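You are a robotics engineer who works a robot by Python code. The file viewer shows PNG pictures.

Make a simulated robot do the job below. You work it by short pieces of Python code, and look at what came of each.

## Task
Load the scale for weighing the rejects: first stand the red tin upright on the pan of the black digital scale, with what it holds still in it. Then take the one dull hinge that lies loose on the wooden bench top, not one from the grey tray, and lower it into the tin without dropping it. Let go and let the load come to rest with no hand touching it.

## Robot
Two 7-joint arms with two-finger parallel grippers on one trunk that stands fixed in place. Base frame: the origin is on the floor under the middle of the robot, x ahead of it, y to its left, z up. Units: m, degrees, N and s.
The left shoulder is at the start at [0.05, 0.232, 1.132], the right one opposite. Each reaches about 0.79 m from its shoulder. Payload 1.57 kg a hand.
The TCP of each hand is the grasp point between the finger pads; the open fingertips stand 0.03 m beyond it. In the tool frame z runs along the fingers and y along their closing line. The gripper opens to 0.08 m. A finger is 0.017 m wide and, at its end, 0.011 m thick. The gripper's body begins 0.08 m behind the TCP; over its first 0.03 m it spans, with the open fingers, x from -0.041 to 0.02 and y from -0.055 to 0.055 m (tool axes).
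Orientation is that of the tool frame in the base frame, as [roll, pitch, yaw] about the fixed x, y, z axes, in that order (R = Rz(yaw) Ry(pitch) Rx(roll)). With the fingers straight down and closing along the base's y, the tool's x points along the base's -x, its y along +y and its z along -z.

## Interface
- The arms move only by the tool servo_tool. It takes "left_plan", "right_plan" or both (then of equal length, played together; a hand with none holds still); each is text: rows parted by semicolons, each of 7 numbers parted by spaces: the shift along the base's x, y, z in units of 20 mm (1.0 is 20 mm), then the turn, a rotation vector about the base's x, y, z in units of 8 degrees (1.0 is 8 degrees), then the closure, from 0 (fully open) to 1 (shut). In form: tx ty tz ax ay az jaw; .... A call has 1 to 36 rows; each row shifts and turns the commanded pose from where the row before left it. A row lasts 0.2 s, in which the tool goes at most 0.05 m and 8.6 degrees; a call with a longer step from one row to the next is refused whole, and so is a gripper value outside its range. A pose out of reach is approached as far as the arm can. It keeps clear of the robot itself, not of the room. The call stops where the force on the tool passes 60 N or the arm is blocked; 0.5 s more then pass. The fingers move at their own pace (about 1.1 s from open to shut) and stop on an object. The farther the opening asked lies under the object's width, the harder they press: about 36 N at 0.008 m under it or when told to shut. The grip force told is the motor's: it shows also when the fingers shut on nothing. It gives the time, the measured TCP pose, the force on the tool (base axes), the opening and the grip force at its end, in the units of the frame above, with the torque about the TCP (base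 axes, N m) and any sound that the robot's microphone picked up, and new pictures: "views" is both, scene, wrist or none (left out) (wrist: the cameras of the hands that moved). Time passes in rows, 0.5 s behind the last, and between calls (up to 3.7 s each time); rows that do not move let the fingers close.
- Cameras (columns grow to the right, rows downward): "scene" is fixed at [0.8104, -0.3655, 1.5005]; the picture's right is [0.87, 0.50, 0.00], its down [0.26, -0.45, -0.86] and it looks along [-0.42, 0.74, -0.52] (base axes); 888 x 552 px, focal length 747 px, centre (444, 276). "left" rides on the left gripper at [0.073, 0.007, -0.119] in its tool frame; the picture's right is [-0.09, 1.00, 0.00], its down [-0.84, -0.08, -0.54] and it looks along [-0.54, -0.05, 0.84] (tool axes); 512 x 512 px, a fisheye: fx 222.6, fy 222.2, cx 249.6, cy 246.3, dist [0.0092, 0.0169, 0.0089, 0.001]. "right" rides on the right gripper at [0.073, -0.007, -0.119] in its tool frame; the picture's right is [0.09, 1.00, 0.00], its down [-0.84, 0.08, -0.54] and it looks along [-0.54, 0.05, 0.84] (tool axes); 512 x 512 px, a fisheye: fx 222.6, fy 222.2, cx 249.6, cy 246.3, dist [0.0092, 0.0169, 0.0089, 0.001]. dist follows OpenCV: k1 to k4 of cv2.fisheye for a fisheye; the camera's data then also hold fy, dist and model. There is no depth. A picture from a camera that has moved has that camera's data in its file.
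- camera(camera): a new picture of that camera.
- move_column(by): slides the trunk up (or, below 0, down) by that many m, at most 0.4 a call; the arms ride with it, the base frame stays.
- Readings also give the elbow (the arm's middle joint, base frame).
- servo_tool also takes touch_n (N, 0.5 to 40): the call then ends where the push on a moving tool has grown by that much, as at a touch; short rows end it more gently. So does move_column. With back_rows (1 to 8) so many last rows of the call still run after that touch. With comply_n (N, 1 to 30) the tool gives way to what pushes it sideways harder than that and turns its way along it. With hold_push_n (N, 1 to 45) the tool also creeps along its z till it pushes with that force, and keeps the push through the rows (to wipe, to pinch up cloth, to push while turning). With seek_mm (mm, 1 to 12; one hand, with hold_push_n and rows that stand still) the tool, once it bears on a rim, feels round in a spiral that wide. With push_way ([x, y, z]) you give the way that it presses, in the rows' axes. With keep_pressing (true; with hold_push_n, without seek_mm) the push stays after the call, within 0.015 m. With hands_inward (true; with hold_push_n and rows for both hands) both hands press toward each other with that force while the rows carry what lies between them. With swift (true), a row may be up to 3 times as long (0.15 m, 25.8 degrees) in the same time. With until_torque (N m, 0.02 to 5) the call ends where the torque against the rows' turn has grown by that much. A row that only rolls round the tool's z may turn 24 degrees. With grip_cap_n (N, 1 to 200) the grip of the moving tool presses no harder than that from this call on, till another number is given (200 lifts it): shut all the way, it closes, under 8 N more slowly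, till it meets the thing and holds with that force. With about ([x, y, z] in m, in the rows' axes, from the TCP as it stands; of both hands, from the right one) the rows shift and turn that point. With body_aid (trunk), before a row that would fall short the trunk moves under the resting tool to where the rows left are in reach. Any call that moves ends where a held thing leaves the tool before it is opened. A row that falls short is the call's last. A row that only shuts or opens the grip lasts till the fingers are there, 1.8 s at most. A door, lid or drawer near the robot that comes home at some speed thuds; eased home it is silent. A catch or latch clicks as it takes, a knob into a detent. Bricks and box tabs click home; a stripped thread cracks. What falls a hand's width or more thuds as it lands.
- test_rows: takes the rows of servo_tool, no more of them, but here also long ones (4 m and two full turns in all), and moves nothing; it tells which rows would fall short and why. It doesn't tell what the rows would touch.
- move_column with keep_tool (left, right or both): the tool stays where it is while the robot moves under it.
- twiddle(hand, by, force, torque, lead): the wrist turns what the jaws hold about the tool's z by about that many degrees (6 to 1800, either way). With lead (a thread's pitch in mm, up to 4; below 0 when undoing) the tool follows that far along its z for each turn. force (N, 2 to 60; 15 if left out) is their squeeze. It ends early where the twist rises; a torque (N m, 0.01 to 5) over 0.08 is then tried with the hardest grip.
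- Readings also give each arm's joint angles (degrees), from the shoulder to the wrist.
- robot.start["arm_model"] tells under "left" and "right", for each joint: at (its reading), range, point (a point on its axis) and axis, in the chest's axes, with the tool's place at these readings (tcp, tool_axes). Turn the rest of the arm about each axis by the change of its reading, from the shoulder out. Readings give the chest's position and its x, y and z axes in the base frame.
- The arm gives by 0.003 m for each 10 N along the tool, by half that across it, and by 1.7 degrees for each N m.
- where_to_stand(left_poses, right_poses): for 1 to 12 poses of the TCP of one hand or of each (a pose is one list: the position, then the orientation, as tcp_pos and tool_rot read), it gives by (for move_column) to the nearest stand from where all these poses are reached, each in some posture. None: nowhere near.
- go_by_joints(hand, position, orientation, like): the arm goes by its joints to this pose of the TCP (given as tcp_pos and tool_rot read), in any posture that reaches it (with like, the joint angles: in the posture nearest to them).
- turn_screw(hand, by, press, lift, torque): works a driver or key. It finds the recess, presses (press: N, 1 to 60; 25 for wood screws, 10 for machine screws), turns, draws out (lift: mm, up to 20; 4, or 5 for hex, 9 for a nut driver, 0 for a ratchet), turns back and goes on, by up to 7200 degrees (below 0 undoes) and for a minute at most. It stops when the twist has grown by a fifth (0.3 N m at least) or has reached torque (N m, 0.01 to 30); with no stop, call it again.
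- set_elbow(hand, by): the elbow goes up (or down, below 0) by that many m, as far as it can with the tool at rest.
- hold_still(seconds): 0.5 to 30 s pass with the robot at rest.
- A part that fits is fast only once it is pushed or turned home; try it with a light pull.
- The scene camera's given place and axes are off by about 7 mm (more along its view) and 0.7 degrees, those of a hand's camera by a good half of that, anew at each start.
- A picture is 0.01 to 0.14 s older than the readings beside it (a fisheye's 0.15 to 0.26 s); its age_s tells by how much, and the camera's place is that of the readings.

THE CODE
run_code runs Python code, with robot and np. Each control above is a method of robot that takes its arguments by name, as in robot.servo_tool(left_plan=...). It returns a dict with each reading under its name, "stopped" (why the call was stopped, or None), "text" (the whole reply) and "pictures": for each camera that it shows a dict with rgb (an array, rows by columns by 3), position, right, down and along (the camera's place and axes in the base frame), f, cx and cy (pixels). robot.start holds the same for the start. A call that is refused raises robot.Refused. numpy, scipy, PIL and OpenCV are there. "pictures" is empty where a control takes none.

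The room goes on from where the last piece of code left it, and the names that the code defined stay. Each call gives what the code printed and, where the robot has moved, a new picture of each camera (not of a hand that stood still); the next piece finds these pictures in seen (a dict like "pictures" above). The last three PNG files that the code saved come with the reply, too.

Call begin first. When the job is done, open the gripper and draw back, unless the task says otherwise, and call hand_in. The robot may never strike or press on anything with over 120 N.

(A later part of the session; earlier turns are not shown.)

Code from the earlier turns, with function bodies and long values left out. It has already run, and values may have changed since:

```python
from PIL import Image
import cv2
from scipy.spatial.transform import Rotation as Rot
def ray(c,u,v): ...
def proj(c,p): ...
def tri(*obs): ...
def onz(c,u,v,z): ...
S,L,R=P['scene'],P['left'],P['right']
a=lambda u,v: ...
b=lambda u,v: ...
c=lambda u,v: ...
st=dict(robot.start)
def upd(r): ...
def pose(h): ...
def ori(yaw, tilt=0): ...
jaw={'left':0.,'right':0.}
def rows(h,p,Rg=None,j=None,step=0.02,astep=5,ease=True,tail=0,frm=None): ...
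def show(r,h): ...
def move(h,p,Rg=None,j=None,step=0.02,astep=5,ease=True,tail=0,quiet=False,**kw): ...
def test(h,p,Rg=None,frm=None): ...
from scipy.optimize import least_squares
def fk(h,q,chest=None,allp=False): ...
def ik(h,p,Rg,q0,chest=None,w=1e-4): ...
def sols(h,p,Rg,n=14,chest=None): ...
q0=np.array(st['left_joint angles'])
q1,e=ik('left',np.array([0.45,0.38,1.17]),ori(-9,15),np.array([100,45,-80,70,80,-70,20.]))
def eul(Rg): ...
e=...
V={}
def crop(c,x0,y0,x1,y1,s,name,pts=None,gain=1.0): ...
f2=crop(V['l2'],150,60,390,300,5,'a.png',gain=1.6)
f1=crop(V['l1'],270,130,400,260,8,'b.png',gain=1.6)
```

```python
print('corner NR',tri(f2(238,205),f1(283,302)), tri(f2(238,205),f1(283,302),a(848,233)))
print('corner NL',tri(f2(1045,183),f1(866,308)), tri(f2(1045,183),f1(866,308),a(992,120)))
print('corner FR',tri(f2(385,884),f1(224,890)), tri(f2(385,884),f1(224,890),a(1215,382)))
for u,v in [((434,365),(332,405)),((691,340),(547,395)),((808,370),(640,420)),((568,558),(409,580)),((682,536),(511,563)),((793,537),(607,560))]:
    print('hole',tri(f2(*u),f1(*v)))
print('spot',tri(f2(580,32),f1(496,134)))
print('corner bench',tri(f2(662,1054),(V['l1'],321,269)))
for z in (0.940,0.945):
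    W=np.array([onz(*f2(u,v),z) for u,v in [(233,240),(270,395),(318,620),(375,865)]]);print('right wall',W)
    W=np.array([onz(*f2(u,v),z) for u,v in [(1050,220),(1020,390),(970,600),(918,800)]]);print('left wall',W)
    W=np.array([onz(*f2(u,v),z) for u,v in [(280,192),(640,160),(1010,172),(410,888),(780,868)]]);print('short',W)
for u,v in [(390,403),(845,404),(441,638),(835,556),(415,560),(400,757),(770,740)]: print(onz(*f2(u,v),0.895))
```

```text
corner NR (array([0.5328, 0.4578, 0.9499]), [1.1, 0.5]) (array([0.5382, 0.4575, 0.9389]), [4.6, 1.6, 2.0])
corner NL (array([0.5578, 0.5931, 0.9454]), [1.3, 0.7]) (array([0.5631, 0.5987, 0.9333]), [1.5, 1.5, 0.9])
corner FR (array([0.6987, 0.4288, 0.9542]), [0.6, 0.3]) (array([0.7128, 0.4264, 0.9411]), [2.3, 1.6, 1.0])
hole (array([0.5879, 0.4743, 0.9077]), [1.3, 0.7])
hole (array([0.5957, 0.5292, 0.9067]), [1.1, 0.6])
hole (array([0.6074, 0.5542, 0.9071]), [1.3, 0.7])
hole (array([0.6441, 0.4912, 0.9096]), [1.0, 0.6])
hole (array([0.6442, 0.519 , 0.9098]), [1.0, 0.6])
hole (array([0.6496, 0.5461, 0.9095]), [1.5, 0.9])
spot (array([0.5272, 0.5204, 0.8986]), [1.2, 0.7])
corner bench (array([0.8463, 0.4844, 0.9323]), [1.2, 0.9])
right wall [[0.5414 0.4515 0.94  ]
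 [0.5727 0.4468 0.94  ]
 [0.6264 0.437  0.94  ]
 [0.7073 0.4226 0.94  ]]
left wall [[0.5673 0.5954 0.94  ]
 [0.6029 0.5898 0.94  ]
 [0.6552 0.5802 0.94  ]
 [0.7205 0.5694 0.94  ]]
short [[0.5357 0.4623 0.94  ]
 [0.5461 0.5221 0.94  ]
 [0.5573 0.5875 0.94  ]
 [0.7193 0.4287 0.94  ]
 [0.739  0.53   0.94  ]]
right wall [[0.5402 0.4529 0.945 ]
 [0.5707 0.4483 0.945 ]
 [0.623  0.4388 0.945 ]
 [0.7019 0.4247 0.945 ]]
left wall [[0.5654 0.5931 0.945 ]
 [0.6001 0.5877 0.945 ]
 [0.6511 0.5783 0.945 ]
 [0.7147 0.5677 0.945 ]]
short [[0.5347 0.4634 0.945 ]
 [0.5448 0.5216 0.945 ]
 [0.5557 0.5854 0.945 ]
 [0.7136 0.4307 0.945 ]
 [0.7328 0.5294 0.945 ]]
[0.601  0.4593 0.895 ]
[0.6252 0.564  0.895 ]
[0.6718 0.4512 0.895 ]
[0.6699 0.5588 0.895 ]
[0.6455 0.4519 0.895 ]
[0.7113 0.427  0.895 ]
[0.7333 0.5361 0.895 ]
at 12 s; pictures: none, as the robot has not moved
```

```python
TP={}
def snap(name,h='left'):
    r=robot.camera(camera=h);V[name]=r['pictures'][h];TP[name]=pose(h);return V[name]
TP['l2']=pose('left')
TP['l1']=(np.array([0.4493, 0.3798, 1.1708]),Rot.from_euler('xyz',[179.9, 14.9, 171.0],degrees=True))
V['l0']=L;TP['l0']=(np.array(robot.start['left_tcp_pos']),Rot.from_euler('xyz',robot.start['left_tool_rot'],degrees=True))
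r=move('left',[0.53,0.38,1.06],ori(15,15),step=0.025,tail=2);snap('l3')
r=move('left',[0.45,0.29,1.05],ori(45,10),step=0.025,tail=2);snap('l4')
r=move('left',[0.53,0.19,1.03],ori(9,5),step=0.025,tail=2);snap('l5')
for n,k in zip('abc',['l3','l4','l5']): crop(V[k],0,0,512,340,3,n+'.png',gain=1.6)
```

```text
stopped: None t 13.8
  tcp_pos [0.5275, 0.3813, 1.0586];  tool_rot [180.0, 14.9, -165.0];  contact_force [-0.2, 0.2, 0.0];  wrist_torque [0.01, 0.0, 0.03];  grip_width 0.0799;  gripper_force 0.1;  joint angles [106.6, 56.8, -89.1, 81.6, 87.3, -94.4, 39.1];  elbow [0.2199, 0.4694, 1.1793];
  > left joints allow a turn about the tool's z of: [210.0, -130.0]
  > chest position: [-0.0004, 0.0002, 1.1305]
stopped: None t 16.3
  tcp_pos [0.4497, 0.2884, 1.0503];  tool_rot [180.0, 10.4, -134.8];  contact_force [0.4, 0.2, -0.3];  wrist_torque [0.04, 0.0, -0.01];  grip_width 0.0799;  gripper_force 0.0;  joint angles [108.7, 54.2, -89.9, 102.2, 93.5, -103.2, 92.2];  elbow [0.2275, 0.4583, 1.19];
  > left joints allow a turn about the tool's z of: [260.0, -80.0]
  > chest position: [0.0007, -0.0001, 1.131]
stopped: None t 19.0
  tcp_pos [0.5302, 0.1905, 1.03];  tool_rot [179.7, 4.7, -170.9];  contact_force [-0.1, 0.0, 0.4];  wrist_torque [-0.01, -0.03, -0.01];  grip_width 0.0799;  gripper_force 0.0;  joint angles [102.6, 32.4, -88.9, 77.2, 94.7, -97.4, 54.1];  elbow [0.3, 0.3714, 1.1857];
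  > left joints allow a turn about the tool's z of: [220.0, -120.0]
  > chest position: [0.0007, -0.0001, 1.1312]
at 19 s; pictures: scene, left, a.png, b.png, c.png
```

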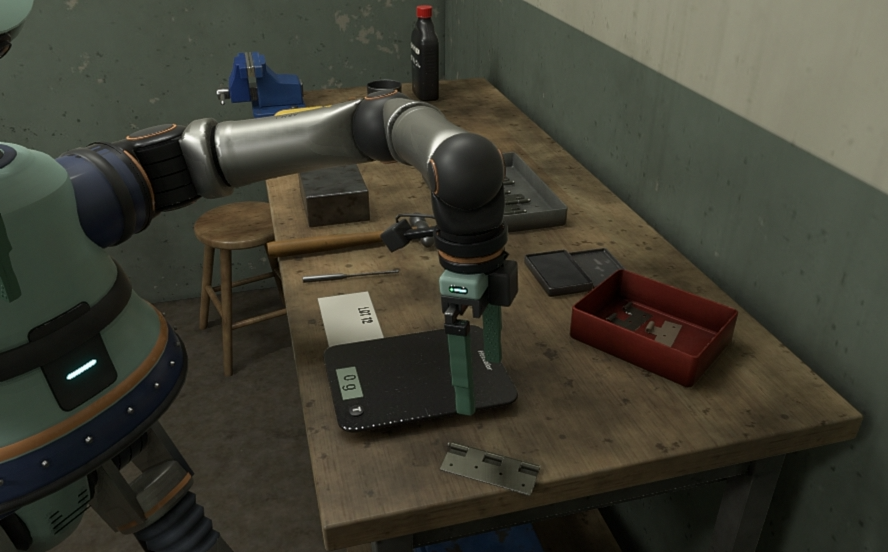

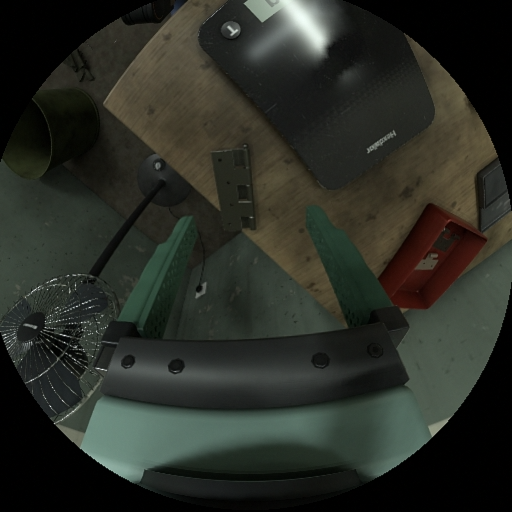

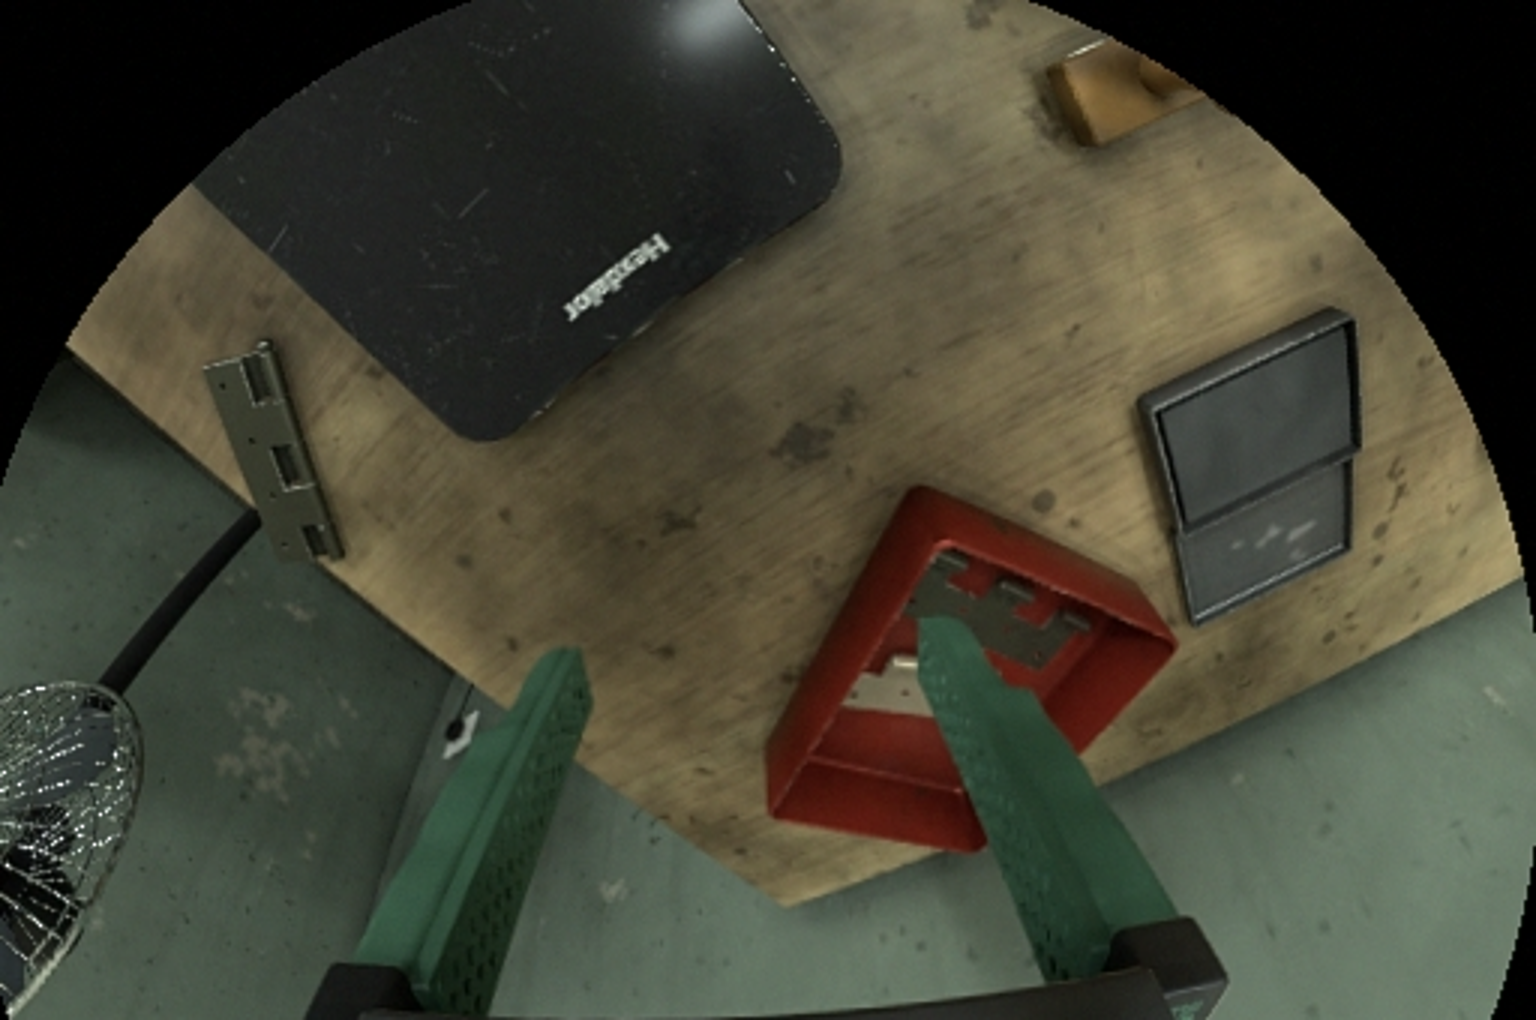

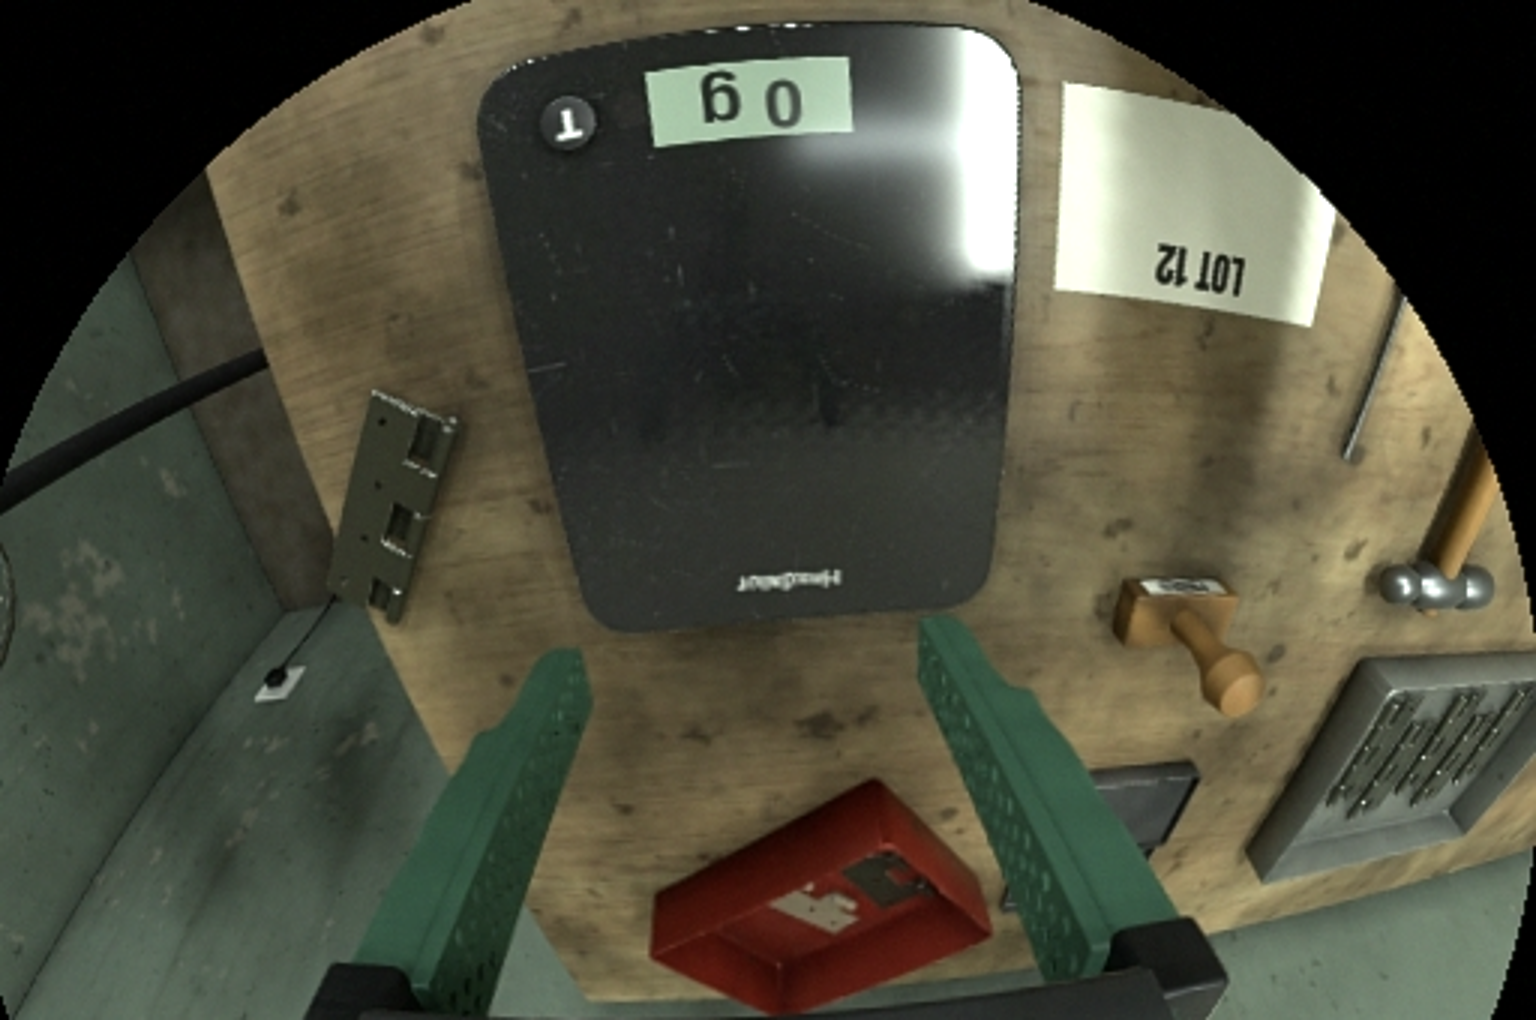

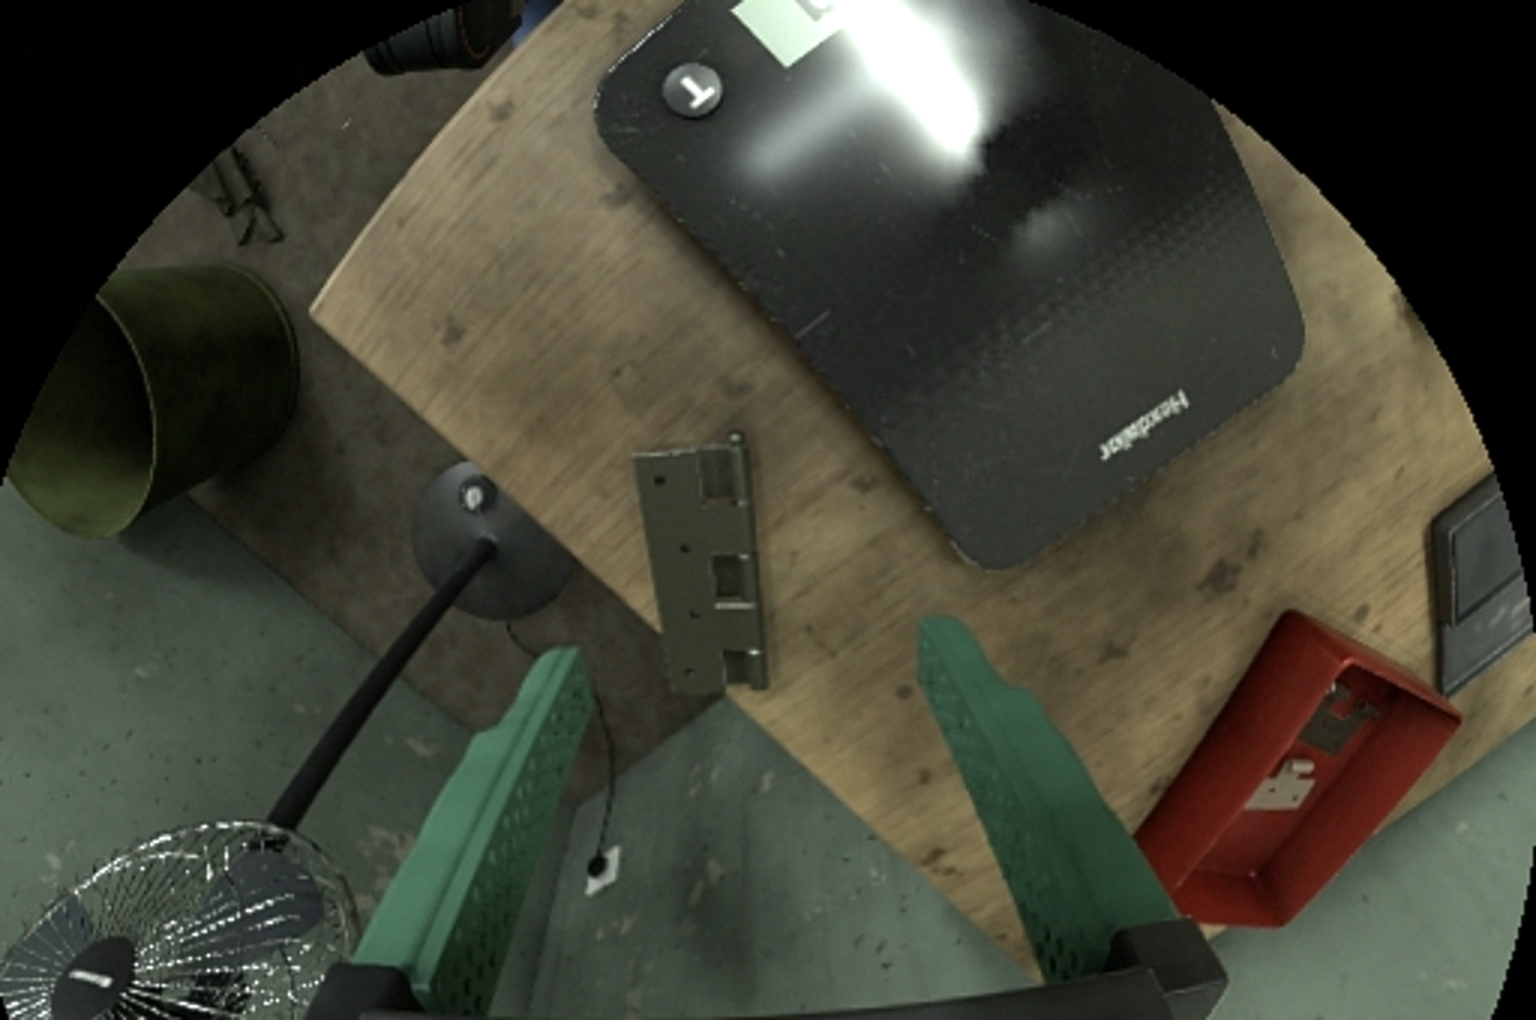

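```python
V['s']=S
g=lambda k:(lambda u,v:(k,u/3-.5,v/3-.5))
g3,g4,g5=g('l3'),g('l4'),g('l5')
gs=lambda u,v:('s',)+a(u,v)[1:]
g0=lambda u,v:('l0',)+b(u,v)[1:]
g1=lambda u,v:('l1',)+f1(u,v)[1:]
g2=lambda u,v:('l2',)+f2(u,v)[1:]
F={'T':[g4(568,123),g5(693,90),gs(200,540),g0(238,608)],
'd1':[g4(655,148),g5(787,67),gs(220,500),g0(282,590)],
'd2':[g4(645,72),g5(731,10),gs(160,509),g0(246,562)],
'd3':[g4(852,131),gs(195,410),g0(350,508)],
'd4':[g4(850,56),gs(137,417),g0(312,477)],
'h1':[g3(222,386),g4(381,421),g5(659,480),gs(483,704)],
'h2':[g3(251,440),g4(378,485),g5(685,548),gs(558,711)],
'h3':[g3(272,494),g4(364,538),g5(694,614),gs(632,731)],
'hc':[g3(204,367),g4(374,391),g5(634,456),gs(450,718)],
'b_round':[g3(1043,500),g5(1361,612),g4(948,814),g2(580,32),g1(496,134)],
'b_big':[g3(803,442),g4(822,724),g5(1219,574),g2(40,190),gs(783,373)],
'b_s2':[g3(678,521),g4(699,733),g5(1113,651),gs(838,459)],
'b_s3':[g3(463,561),g5(904,691),gs(817,621)],
'b_s4':[g4(290,204),g5(452,333),gs(240,790)],
'b_s5':[g4(430,36),g5(499,110),gs(100,678)],
'b_s6':[g3(664,651),g4(624,808),g5(923,777),gs(1008,514)],
'cfar':[g3(785,907),g2(662,1054),('s',861,413)],
'cnear':[g5(312,315),gs(105,893),g0(65,708)],
'b_p4':[g4(1055,289),g0(408,355)],
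'b_p3':[g4(1312,326),g0(522,445)],
'b_p1':[gs(85,205),g0(573,165)],
'b_p2':[gs(235,184),g0(687,266)],
'tNR':[g2(238,205),g1(283,302),gs(848,233),g3(940,541)],
'tNL':[g2(1045,183),g1(866,308),gs(992,120),g3(1177,645),g5(1461,717),g4(990,934)],
'tFR':[g2(385,884),g1(224,890),gs(1215,382),g3(772,815),g4(652,955)],
'l1':[g2(808,370),g1(640,420),g3(1037,657)],
'l2':[g2(568,558),g1(409,580),g3(906,693),g5(1297,797)],
}
F['b_s6']=[g3(664,651),g4(624,808),gs(1008,514)]
def cal(c,x):
    M=np.array([c['right'],c['down'],c['along']]).T
    M2=M@Rot.from_rotvec(x[3:6]).as_matrix()
    d=dict(c);d['position']=np.array(c['position'])+M@x[:3];d['right'],d['down'],d['along']=M2.T
    return d
def BA(F,zfix=None):
    names=list(F)
    X0=np.concatenate([tri(*[(V[k],u,v) for k,u,v in F[n]])[0] for n in names])
    def res(x,verbose=False):
        C={k:cal(V[k],x[6:12] if k=='s' else x[:6]) for k in V if k=='s' or k[0]=='l'}
        out=[x[:3]/0.0025,x[3:6]/np.radians(0.25),x[6:9]/0.005,x[9:12]/np.radians(0.45)]
        for i,n in enumerate(names):
            p=x[13+3*i:16+3*i];e=[proj(C[k],p)-[u,v] for k,u,v in F[n]]
            out+= [q/0.6 for q in e]
            if n.startswith('b_'): out.append([(p[2]-x[12])/0.0005])
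            if verbose: print(n,p,[round(float(np.linalg.norm(q)),1) for q in e])
        if zfix: out.append([(x[12]-zfix)/0.0003])
        return np.concatenate(out)
    s=least_squares(res,np.r_[np.zeros(12),0.892,X0],loss='soft_l1',x_scale=0.003)
    res(s.x,True);print('L',s.x[:3],np.degrees(s.x[3:6]),'S',s.x[6:9],np.degrees(s.x[9:12]),'zb',s.x[12])
    return s.x
xb=BA(F)
```

```text
T [0.383  0.1649 0.9194] [0.2, 0.2, 0.3, 0.6]
d1 [0.374  0.1913 0.9173] [0.2, 0.5, 0.4, 1.0]
d2 [0.3568 0.174  0.9176] [0.2, 0.1, 0.3, 0.3]
d3 [0.3314 0.2336 0.9177] [0.3, 0.2, 1.3]
d4 [0.3139 0.2171 0.9182] [0.1, 0.3, 0.5]
h1 [0.5144 0.1576 0.9032] [0.6, 0.3, 0.1, 0.1]
h2 [0.5403 0.1678 0.9041] [0.8, 0.4, 0.3, 0.1]
h3 [0.5681 0.172  0.9043] [1.1, 0.1, 0.3, 0.1]
hc [0.5061 0.1482 0.9004] [0.4, 0.2, 0.3, 0.1]
b_round [0.5299 0.5187 0.8989] [1.2, 0.5, 0.4, 0.6, 1.2]
b_big [0.5275 0.4065 0.8987] [0.5, 0.2, 0.9, 0.4, 0.7]
b_s2 [0.5722 0.3616 0.8989] [0.6, 0.2, 0.4, 0.3]
b_s3 [0.6025 0.2642 0.8991] [0.4, 0.3, 0.1]
b_s4 [0.4586 0.0819 0.8992] [0.3, 0.4, 0.2]
b_s5 [0.3821 0.1009 0.8993] [0.9, 0.7, 0.4]
b_s6 [0.6463 0.3626 0.899 ] [0.5, 0.3, 0.2]
cfar [0.8998 0.4806 0.9   ] [0.8, 0.3, 0.4]
cnear [0.4449 0.023  0.8978] [0.3, 0.4, 0.3]
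b_p4 [0.3126 0.3245 0.899 ] [0.7, 35.7]
b_p3 [0.2727 0.3767 0.8993] [38.4, 31.8]
b_p1 [0.1712 0.3607 0.8992] [0.3, 0.3]
b_p2 [0.2246 0.4145 0.8992] [0.3, 0.2]
tNR [0.5359 0.4566 0.9469] [0.6, 1.1, 0.7, 1.1]
tNL [0.5589 0.5897 0.9468] [0.5, 1.4, 0.6, 0.2, 0.6, 0.6]
tFR [0.7069 0.4269 0.948 ] [0.3, 1.2, 0.6, 0.1, 0.3]
l1 [0.6121 0.5533 0.9035] [0.2, 1.5, 0.5]
l2 [0.6416 0.4904 0.9168] [0.6, 1.1, 4.1, 13.2]
L [-0.0003 -0.0012  0.0031] [-0.2887  0.1458  0.0002] S [-0.0039 -0.0006 -0.0002] [ 0.4268 -0.0676 -0.1204] zb 0.899080949877795
at 19 s; pictures: none, as the robot has not moved
```

```python
F['b_p4']=[g4(1063,84),g0(408,355)]
F['b_p3']=[g4(1055,289),g0(522,445)]
F['b_p2']+=[g4(1312,326)]
F['l2']=[g2(568,558),g1(409,580),g3(906,693)]
xb=BA(F)
def C(k): return cal(V[k],xb[6:12] if k[0]=='s' else xb[:6])
def ortho(c,z,cen,half,name=None,yaw=0,ppm=4000,gain=1.6,grid=0.02,polys=()):
    # picture up = heading yaw, picture left = +90deg
    n=int(2*half*ppm);t=(np.arange(n)+.5)/ppm-half
    e1=np.array([np.cos(np.radians(yaw)),np.sin(np.radians(yaw)),0]);e2=np.array([-e1[1],e1[0],0])
    c0=np.array([cen[0],cen[1],z])
    Pw=c0-t[:,None,None]*e1-t[None,:,None]*e2
    uv=proj(c,Pw).astype(np.float32)
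    im=cv2.remap(c['rgb'],uv[...,0],uv[...,1],cv2.INTER_CUBIC)
    im=np.clip(im.astype(float)*gain,0,255).astype(np.uint8)
    if grid:
        for gx in np.arange(-int(half/grid),int(half/grid)+1)*grid:
            for gy in np.arange(-int(half/grid),int(half/grid)+1)*grid:
                cv2.circle(im,(int((gx+half)*ppm),int((gy+half)*ppm)),2 if (gx or gy) else 5,(0,255,255),-1)
    if name: Image.fromarray(im).save(name)
    return lambda u,v:c0-(v/ppm-half)*e1-(u/ppm-half)*e2
oa=ortho(C('l2'),0.947,(0.634,0.508),0.12,'a.png',yaw=-10)
ob=ortho(C('l4'),0.9177,(0.41,0.26),0.13,'b.png',yaw=45)
oc=ortho(C('l5'),0.904,(0.553,0.175),0.08,'c.png',yaw=9,ppm=6000,grid=0.01)
```

```text
T [0.383  0.1649 0.9182] [0.2, 0.2, 0.2, 0.8]
d1 [0.374  0.1913 0.9163] [0.3, 0.5, 0.4, 1.0]
d2 [0.3568 0.1741 0.9165] [0.1, 0.0, 0.2, 0.5]
d3 [0.3314 0.2337 0.9167] [0.2, 0.2, 1.1]
d4 [0.3139 0.2172 0.9171] [0.2, 0.4, 0.4]
h1 [0.5145 0.1575 0.9022] [0.6, 0.3, 0.1, 0.1]
h2 [0.5404 0.1676 0.9031] [0.9, 0.4, 0.3, 0.1]
h3 [0.5682 0.1718 0.9032] [1.2, 0.1, 0.3, 0.1]
hc [0.5062 0.148  0.8993] [0.5, 0.2, 0.3, 0.1]
b_round [0.5304 0.5187 0.8978] [1.2, 0.4, 0.4, 0.5, 1.2]
b_big [0.5278 0.4064 0.8977] [0.4, 0.2, 0.8, 0.3, 0.6]
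b_s2 [0.5725 0.3614 0.8979] [0.6, 0.2, 0.4, 0.3]
b_s3 [0.6027 0.264  0.898 ] [0.4, 0.3, 0.1]
b_s4 [0.4586 0.0817 0.8981] [0.3, 0.4, 0.2]
b_s5 [0.382  0.1009 0.8982] [1.0, 0.7, 0.4]
b_s6 [0.6466 0.3623 0.898 ] [0.5, 0.3, 0.2]
cfar [0.9002 0.4801 0.8989] [0.9, 0.3, 0.4]
cnear [0.4448 0.0228 0.8967] [0.3, 0.3, 0.1]
b_p4 [0.2607 0.2717 0.898 ] [0.1, 0.1]
b_p3 [0.3136 0.3251 0.8981] [0.2, 0.3]
b_p1 [0.1711 0.3608 0.8981] [0.4, 0.3]
b_p2 [0.224  0.4146 0.8982] [0.4, 0.4, 0.4]
tNR [0.5362 0.4565 0.9459] [0.6, 1.1, 0.7, 1.1]
tNL [0.5595 0.5897 0.9457] [0.5, 1.3, 0.8, 0.2, 0.5, 0.6]
tFR [0.7073 0.4265 0.947 ] [0.3, 1.2, 0.5, 0.1, 0.3]
l1 [0.6126 0.5532 0.9025] [0.2, 1.4, 0.5]
l2 [0.6508 0.4902 0.9029] [0.4, 1.1, 0.2]
L [-0.0002 -0.0015  0.004 ] [-0.2477  0.0903  0.0579] S [-0.0035  0.0001 -0.0004] [ 0.4158 -0.0835 -0.0752] zb 0.8980020861724215
at 19 s; pictures: a.png, b.png, c.png
```

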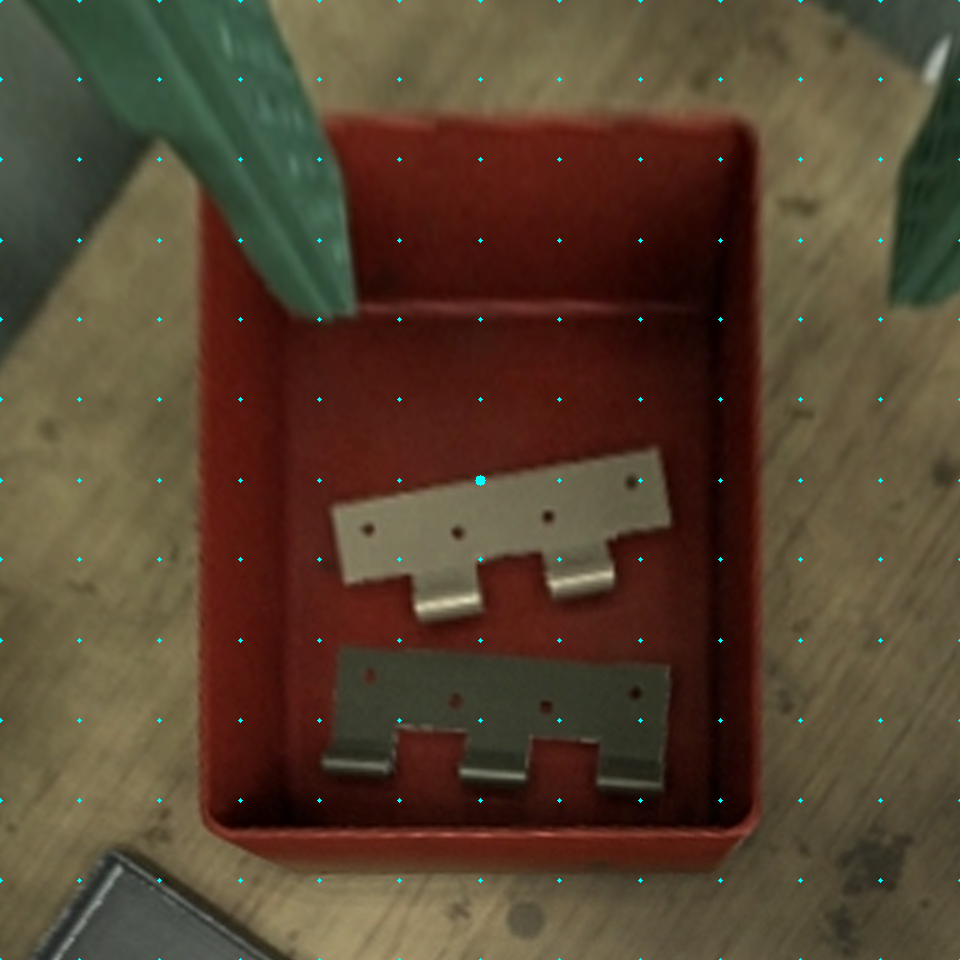

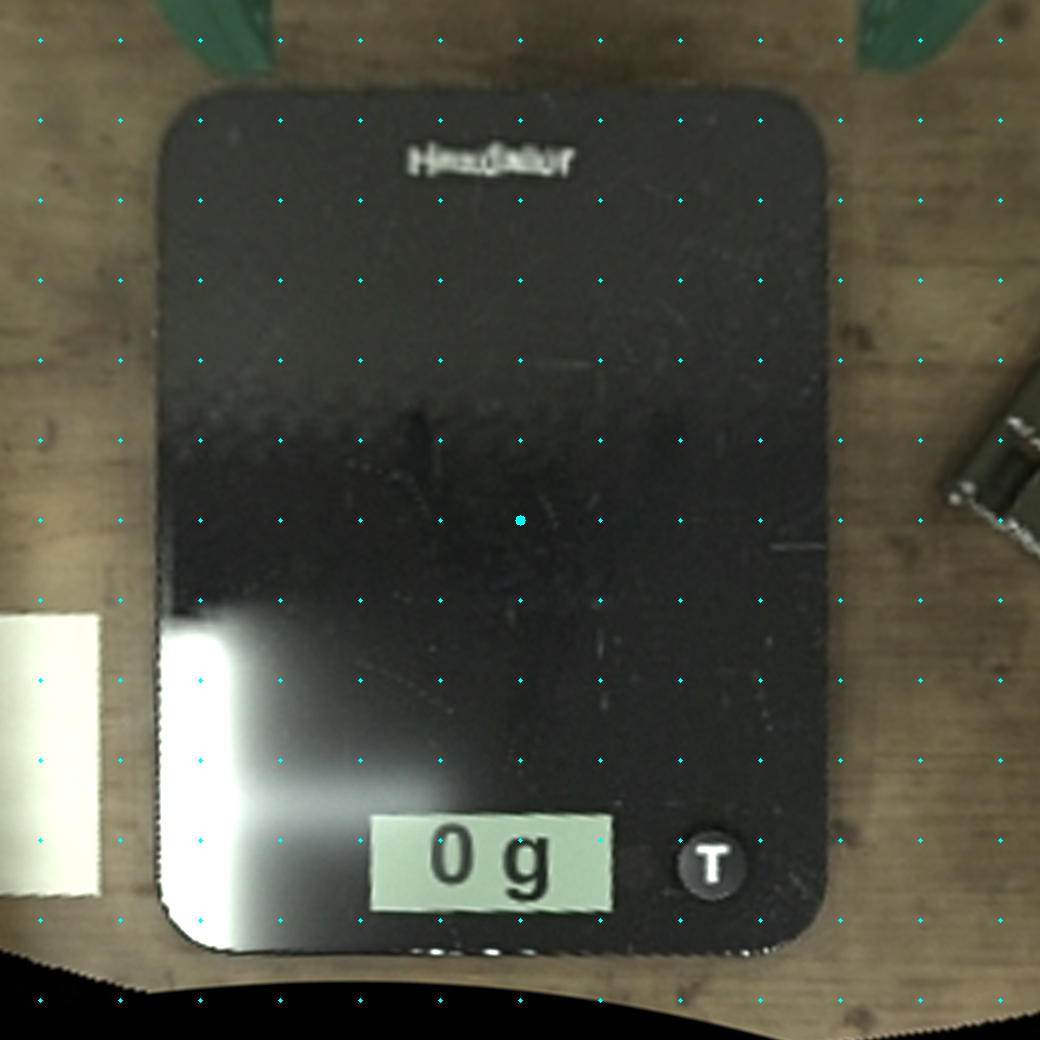

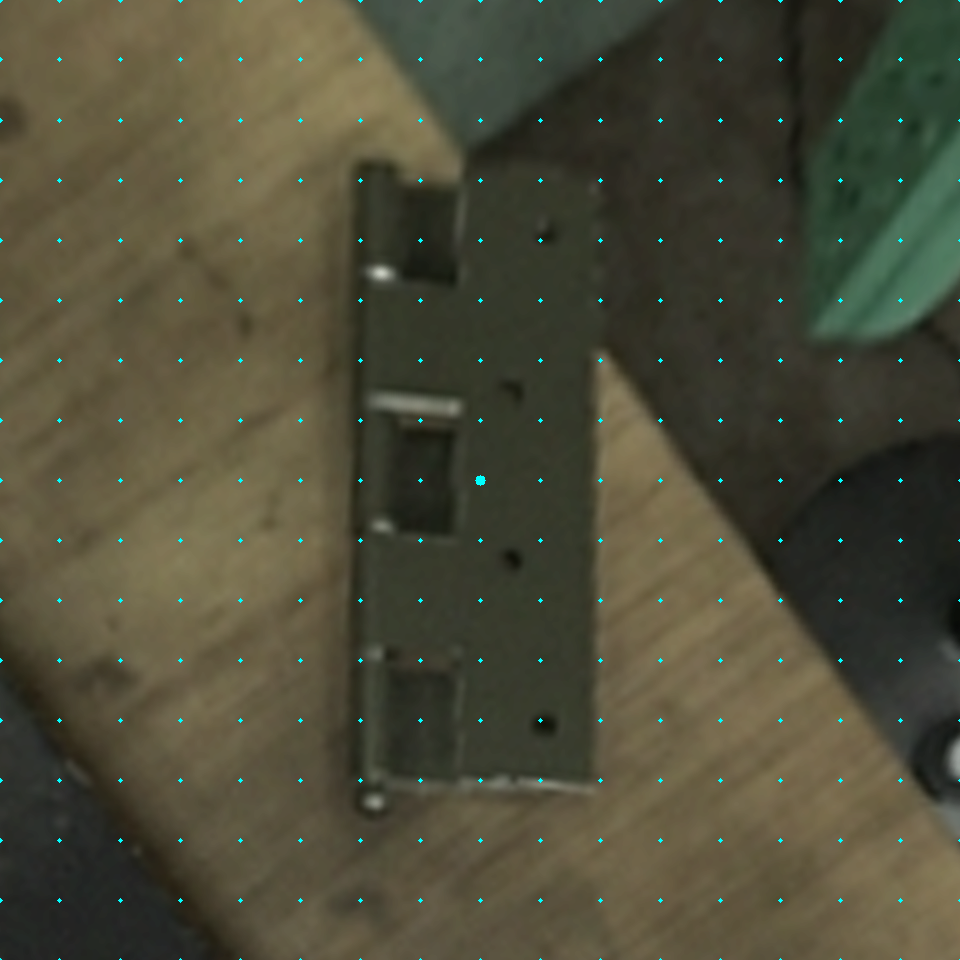

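```python
def ev(yaw):
    e1=np.array([np.cos(np.radians(yaw)),np.sin(np.radians(yaw)),0]);return e1,np.array([-e1[1],e1[0],0])
tinC=oa(481,476.5);e1,e2=ev(-10)
G=tinC-0.0695*e2-0.014*e1;G[2]=0.942;print(tinC,G)
scT=ob(493,450);print('target centre',scT)
Rg=ori(-10,20)
r=move('left',[0.56,0.36,1.05],ori(-5,15),j=0.55,step=0.025,quiet=True)
r=move('left',G+[0,0,0.055],Rg,step=0.02,tail=2)
snap('l6')
zt=Rg.as_matrix()[:,2]
pts=[tinC-0.0695*e2+t*e1+[0,0,-0.001] for t in np.arange(-0.08,0.081,0.02)]
crop(C('l6'),130,60,370,300,4,'a.png',pts=pts,gain=1.6)
```

```text
[0.6348 0.5076 0.947 ] [0.609  0.4416 0.942 ]
target centre [0.4176 0.2771 0.9177]
stopped: None t 23.9
  tcp_pos [0.6096, 0.4407, 0.996];  tool_rot [-179.9, 19.9, 170.0];  contact_force [-0.2, -0.9, 0.5];  wrist_torque [-0.02, -0.03, -0.02];  grip_width 0.0366;  gripper_force 0.0;  joint angles [94.3, 49.1, -84.3, 50.6, 89.6, -79.1, -8.7];  elbow [0.2562, 0.4418, 1.1529];
  > left joints allow a turn about the tool's z of: [160.0, -180.0]
  > chest position: [0.0002, -0.0001, 1.1338]
at 24 s; pictures: scene, left, a.png
```

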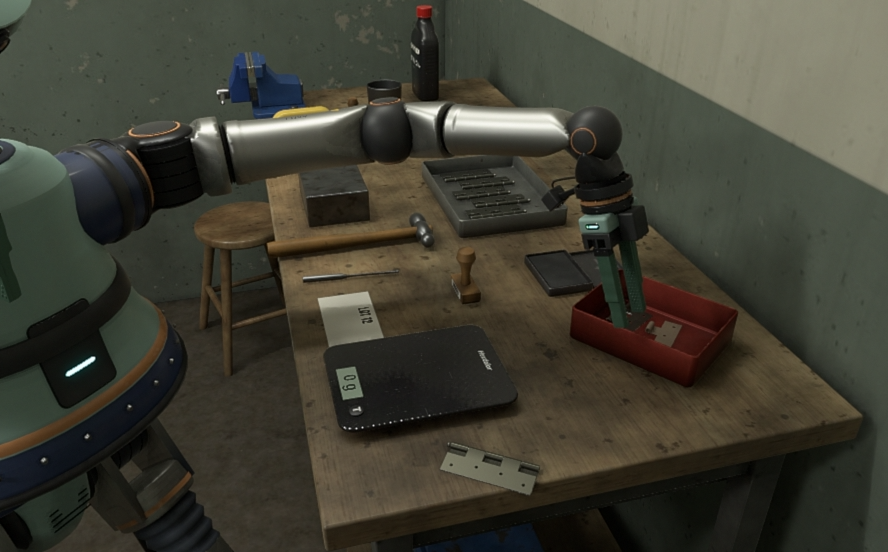

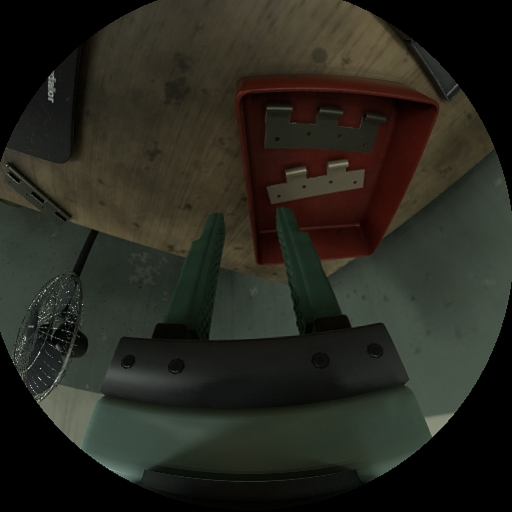

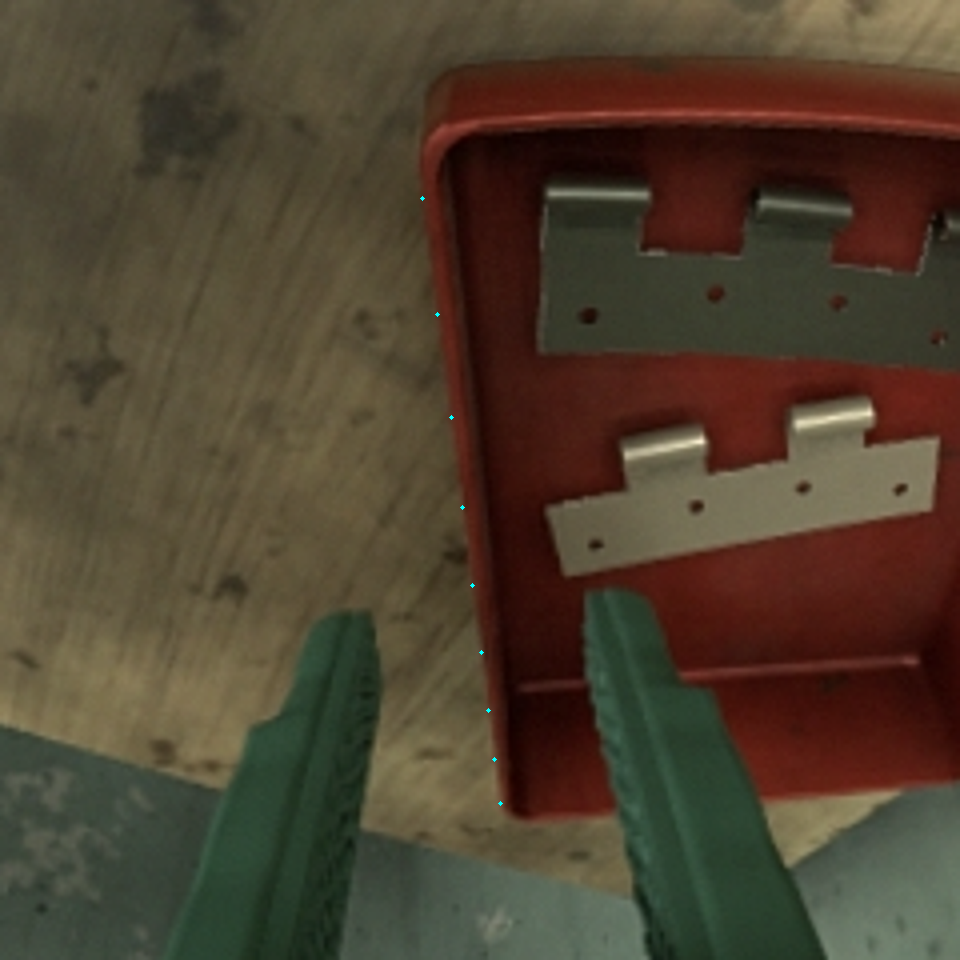

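```python
G=G+0.0015*e2
r=move('left',G,Rg,step=0.01,ease=False,tail=0,touch_n=4)
snap('l7')
crop(C('l7'),130,60,370,300,4,'a.png',gain=1.6)
crop(robot.camera(camera='scene')['pictures']['scene'],540,220,760,400,5,'b.png',gain=1.5)
```

```text
stopped: None t 26.5
  tcp_pos [0.6097, 0.4429, 0.9419];  tool_rot [-180.0, 19.9, 170.1];  contact_force [-0.6, -0.4, -0.1];  wrist_torque [0.0, -0.01, 0.02];  grip_width 0.0366;  gripper_force 0.0;  joint angles [88.7, 50.1, -86.4, 52.0, 90.8, -71.9, -8.6];  elbow [0.255, 0.4454, 1.1313];
  > left joints allow a turn about the tool's z of: [160.0, -180.0]
  > chest position: [-0.0012, -0.0004, 1.1355]
at 26 s; pictures: scene, left, a.png, b.png
```

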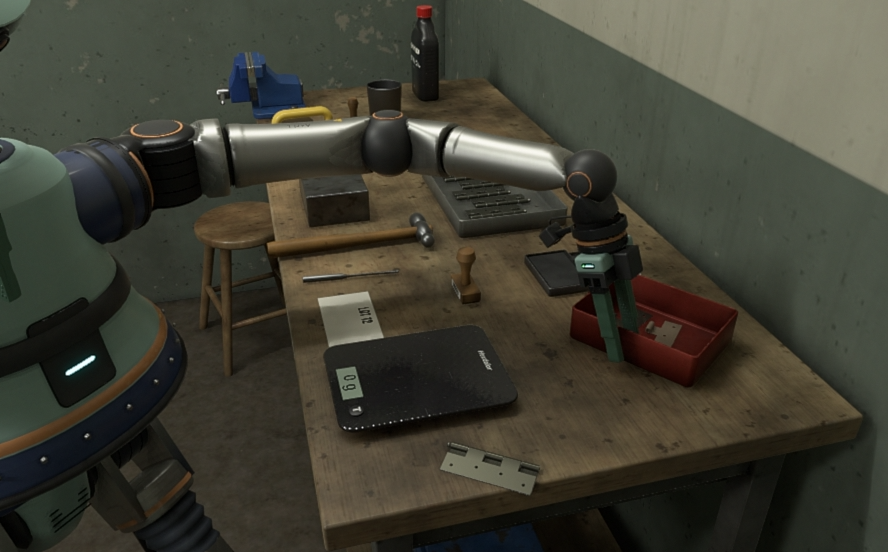

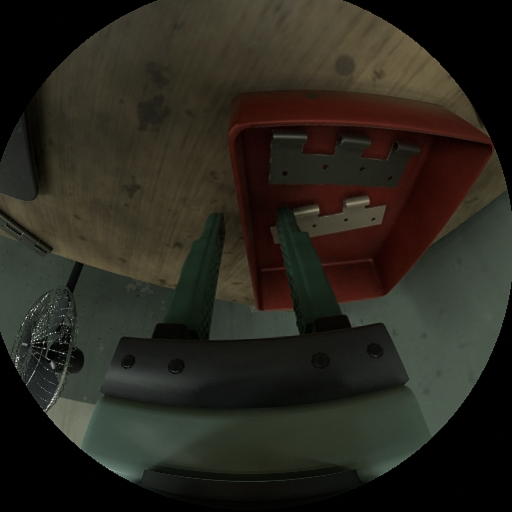

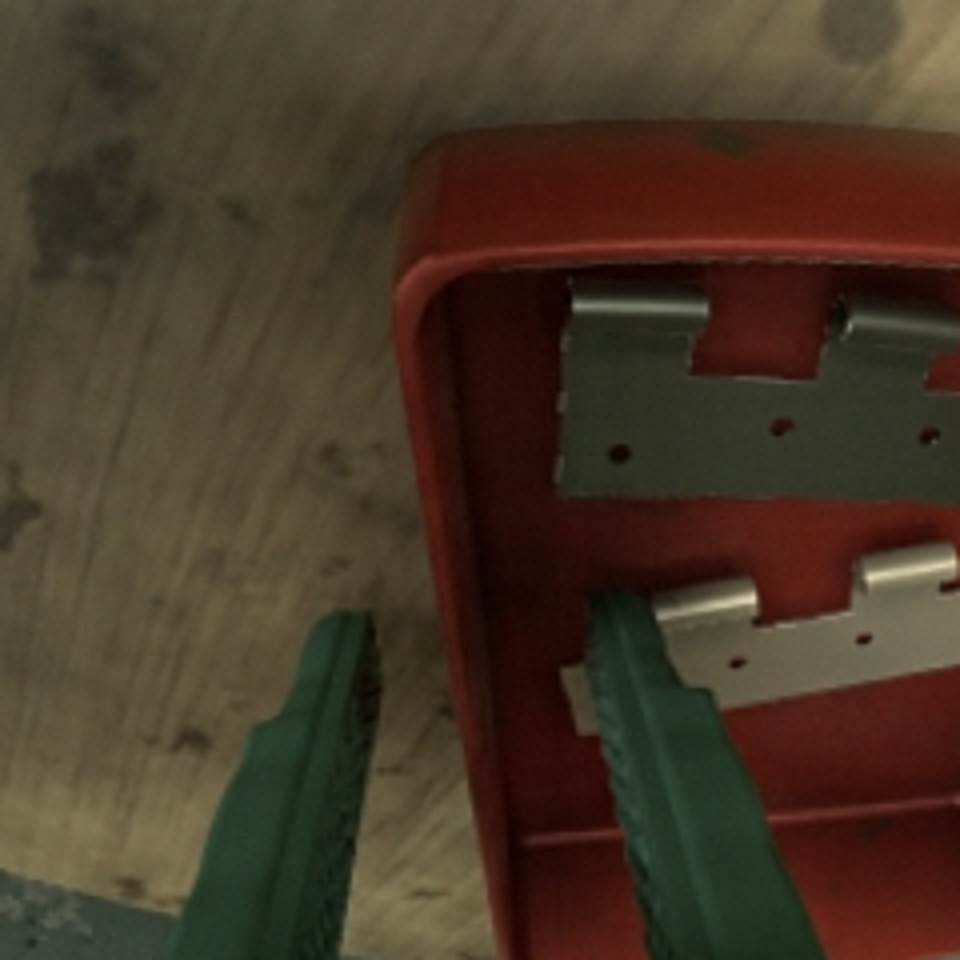

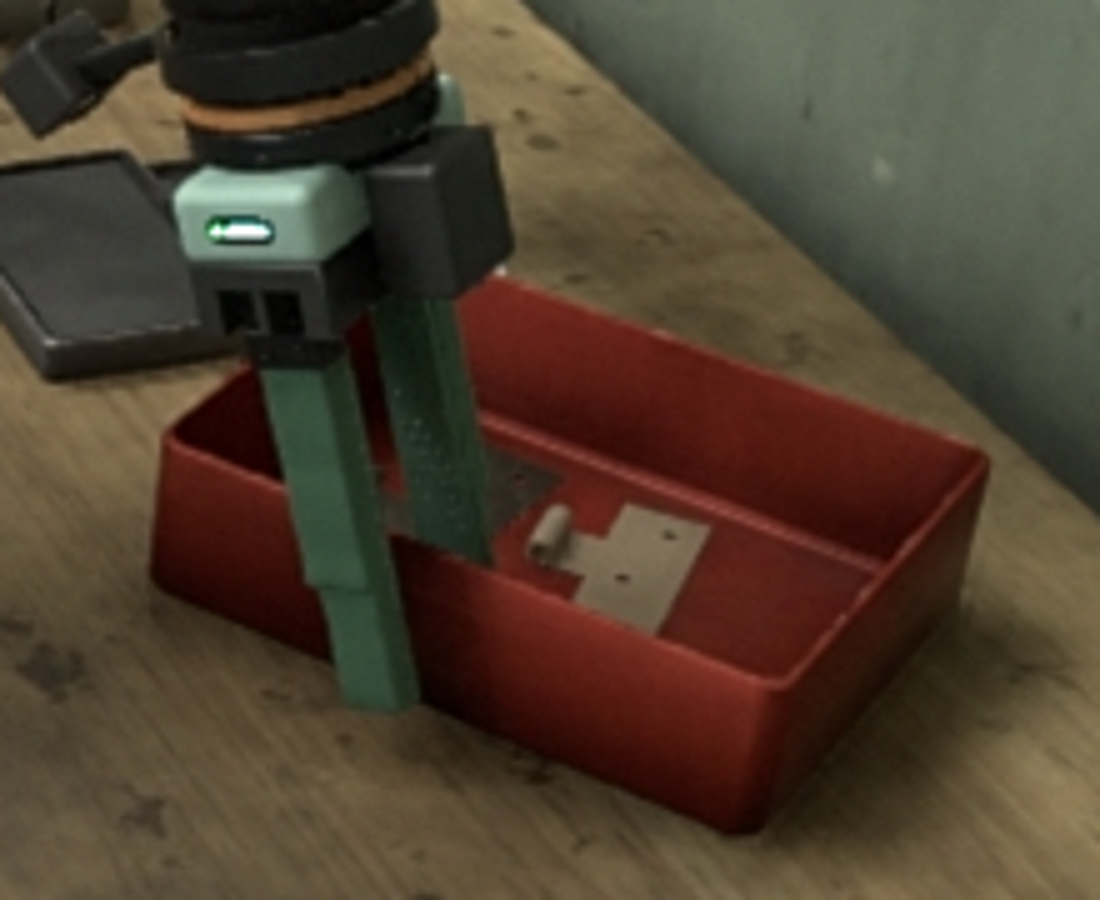

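```python
def grip(h,j,n=6,**kw):
    j0=jaw[h]
    plan='; '.join('0 0 0 0 0 0 %.4f'%x for x in list(np.linspace(j0,j,n+1)[1:])+[j]*3)
    jaw[h]=j
    r=upd(robot.servo_tool(**{h+'_plan':plan},**kw));show(r,h);return r
r=upd(robot.hold_still(seconds=2));show(r,'left')
r=grip('left',1.0,n=5)
snap('l8')
p,_=pose('left');Pgrasp=pose('left')
r=move('left',p+[0,0,0.02],None,step=0.005,tail=5)
snap('l9')
crop(C('l8'),200,60,512,340,3,'a.png',gain=1.6)
crop(C('l9'),200,60,512,340,3,'b.png',gain=1.6)
```

```text
stopped: None t 28.5
  tcp_pos [0.6098, 0.4427, 0.942];  tool_rot [-180.0, 19.9, 170.0];  contact_force [-0.1, 0.1, 0.0];  wrist_torque [0.05, -0.01, -0.02];  grip_width 0.0366;  gripper_force 0.1;  joint angles [88.7, 50.1, -86.4, 52.0, 90.8, -71.9, -8.6];  elbow [0.255, 0.4454, 1.1313];
  > chest position: [-0.0012, -0.0004, 1.1355]
stopped: None t 30.4
  tcp_pos [0.6097, 0.4426, 0.942];  tool_rot [179.9, 19.7, 170.0];  contact_force [-0.9, -1.2, -0.2];  wrist_torque [0.04, -0.1, -0.01];  grip_width 0.0029;  gripper_force 35.9;  joint angles [88.7, 50.1, -86.5, 52.1, 90.7, -71.9, -8.5];  elbow [0.255, 0.4454, 1.1313];
  > left joints allow a turn about the tool's z of: [160.0, -180.0]
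  > chest position: [-0.0012, -0.0005, 1.1355]
stopped: None t 32.9
  tcp_pos [0.6078, 0.4432, 0.9613];  tool_rot [-179.7, 19.7, 170.2];  contact_force [0.1, 0.0, -4.3];  wrist_torque [-0.23, 0.06, 0.01];  grip_width 0.0028;  gripper_force 35.7;  joint angles [90.7, 50.2, -85.7, 52.3, 90.5, -74.7, -8.3];  elbow [0.2549, 0.4472, 1.1387];
  > left joints allow a turn about the tool's z of: [160.0, -180.0]
  > chest position: [-0.0009, -0.0001, 1.1355]
at 33 s; pictures: scene, left, a.png, b.png
```

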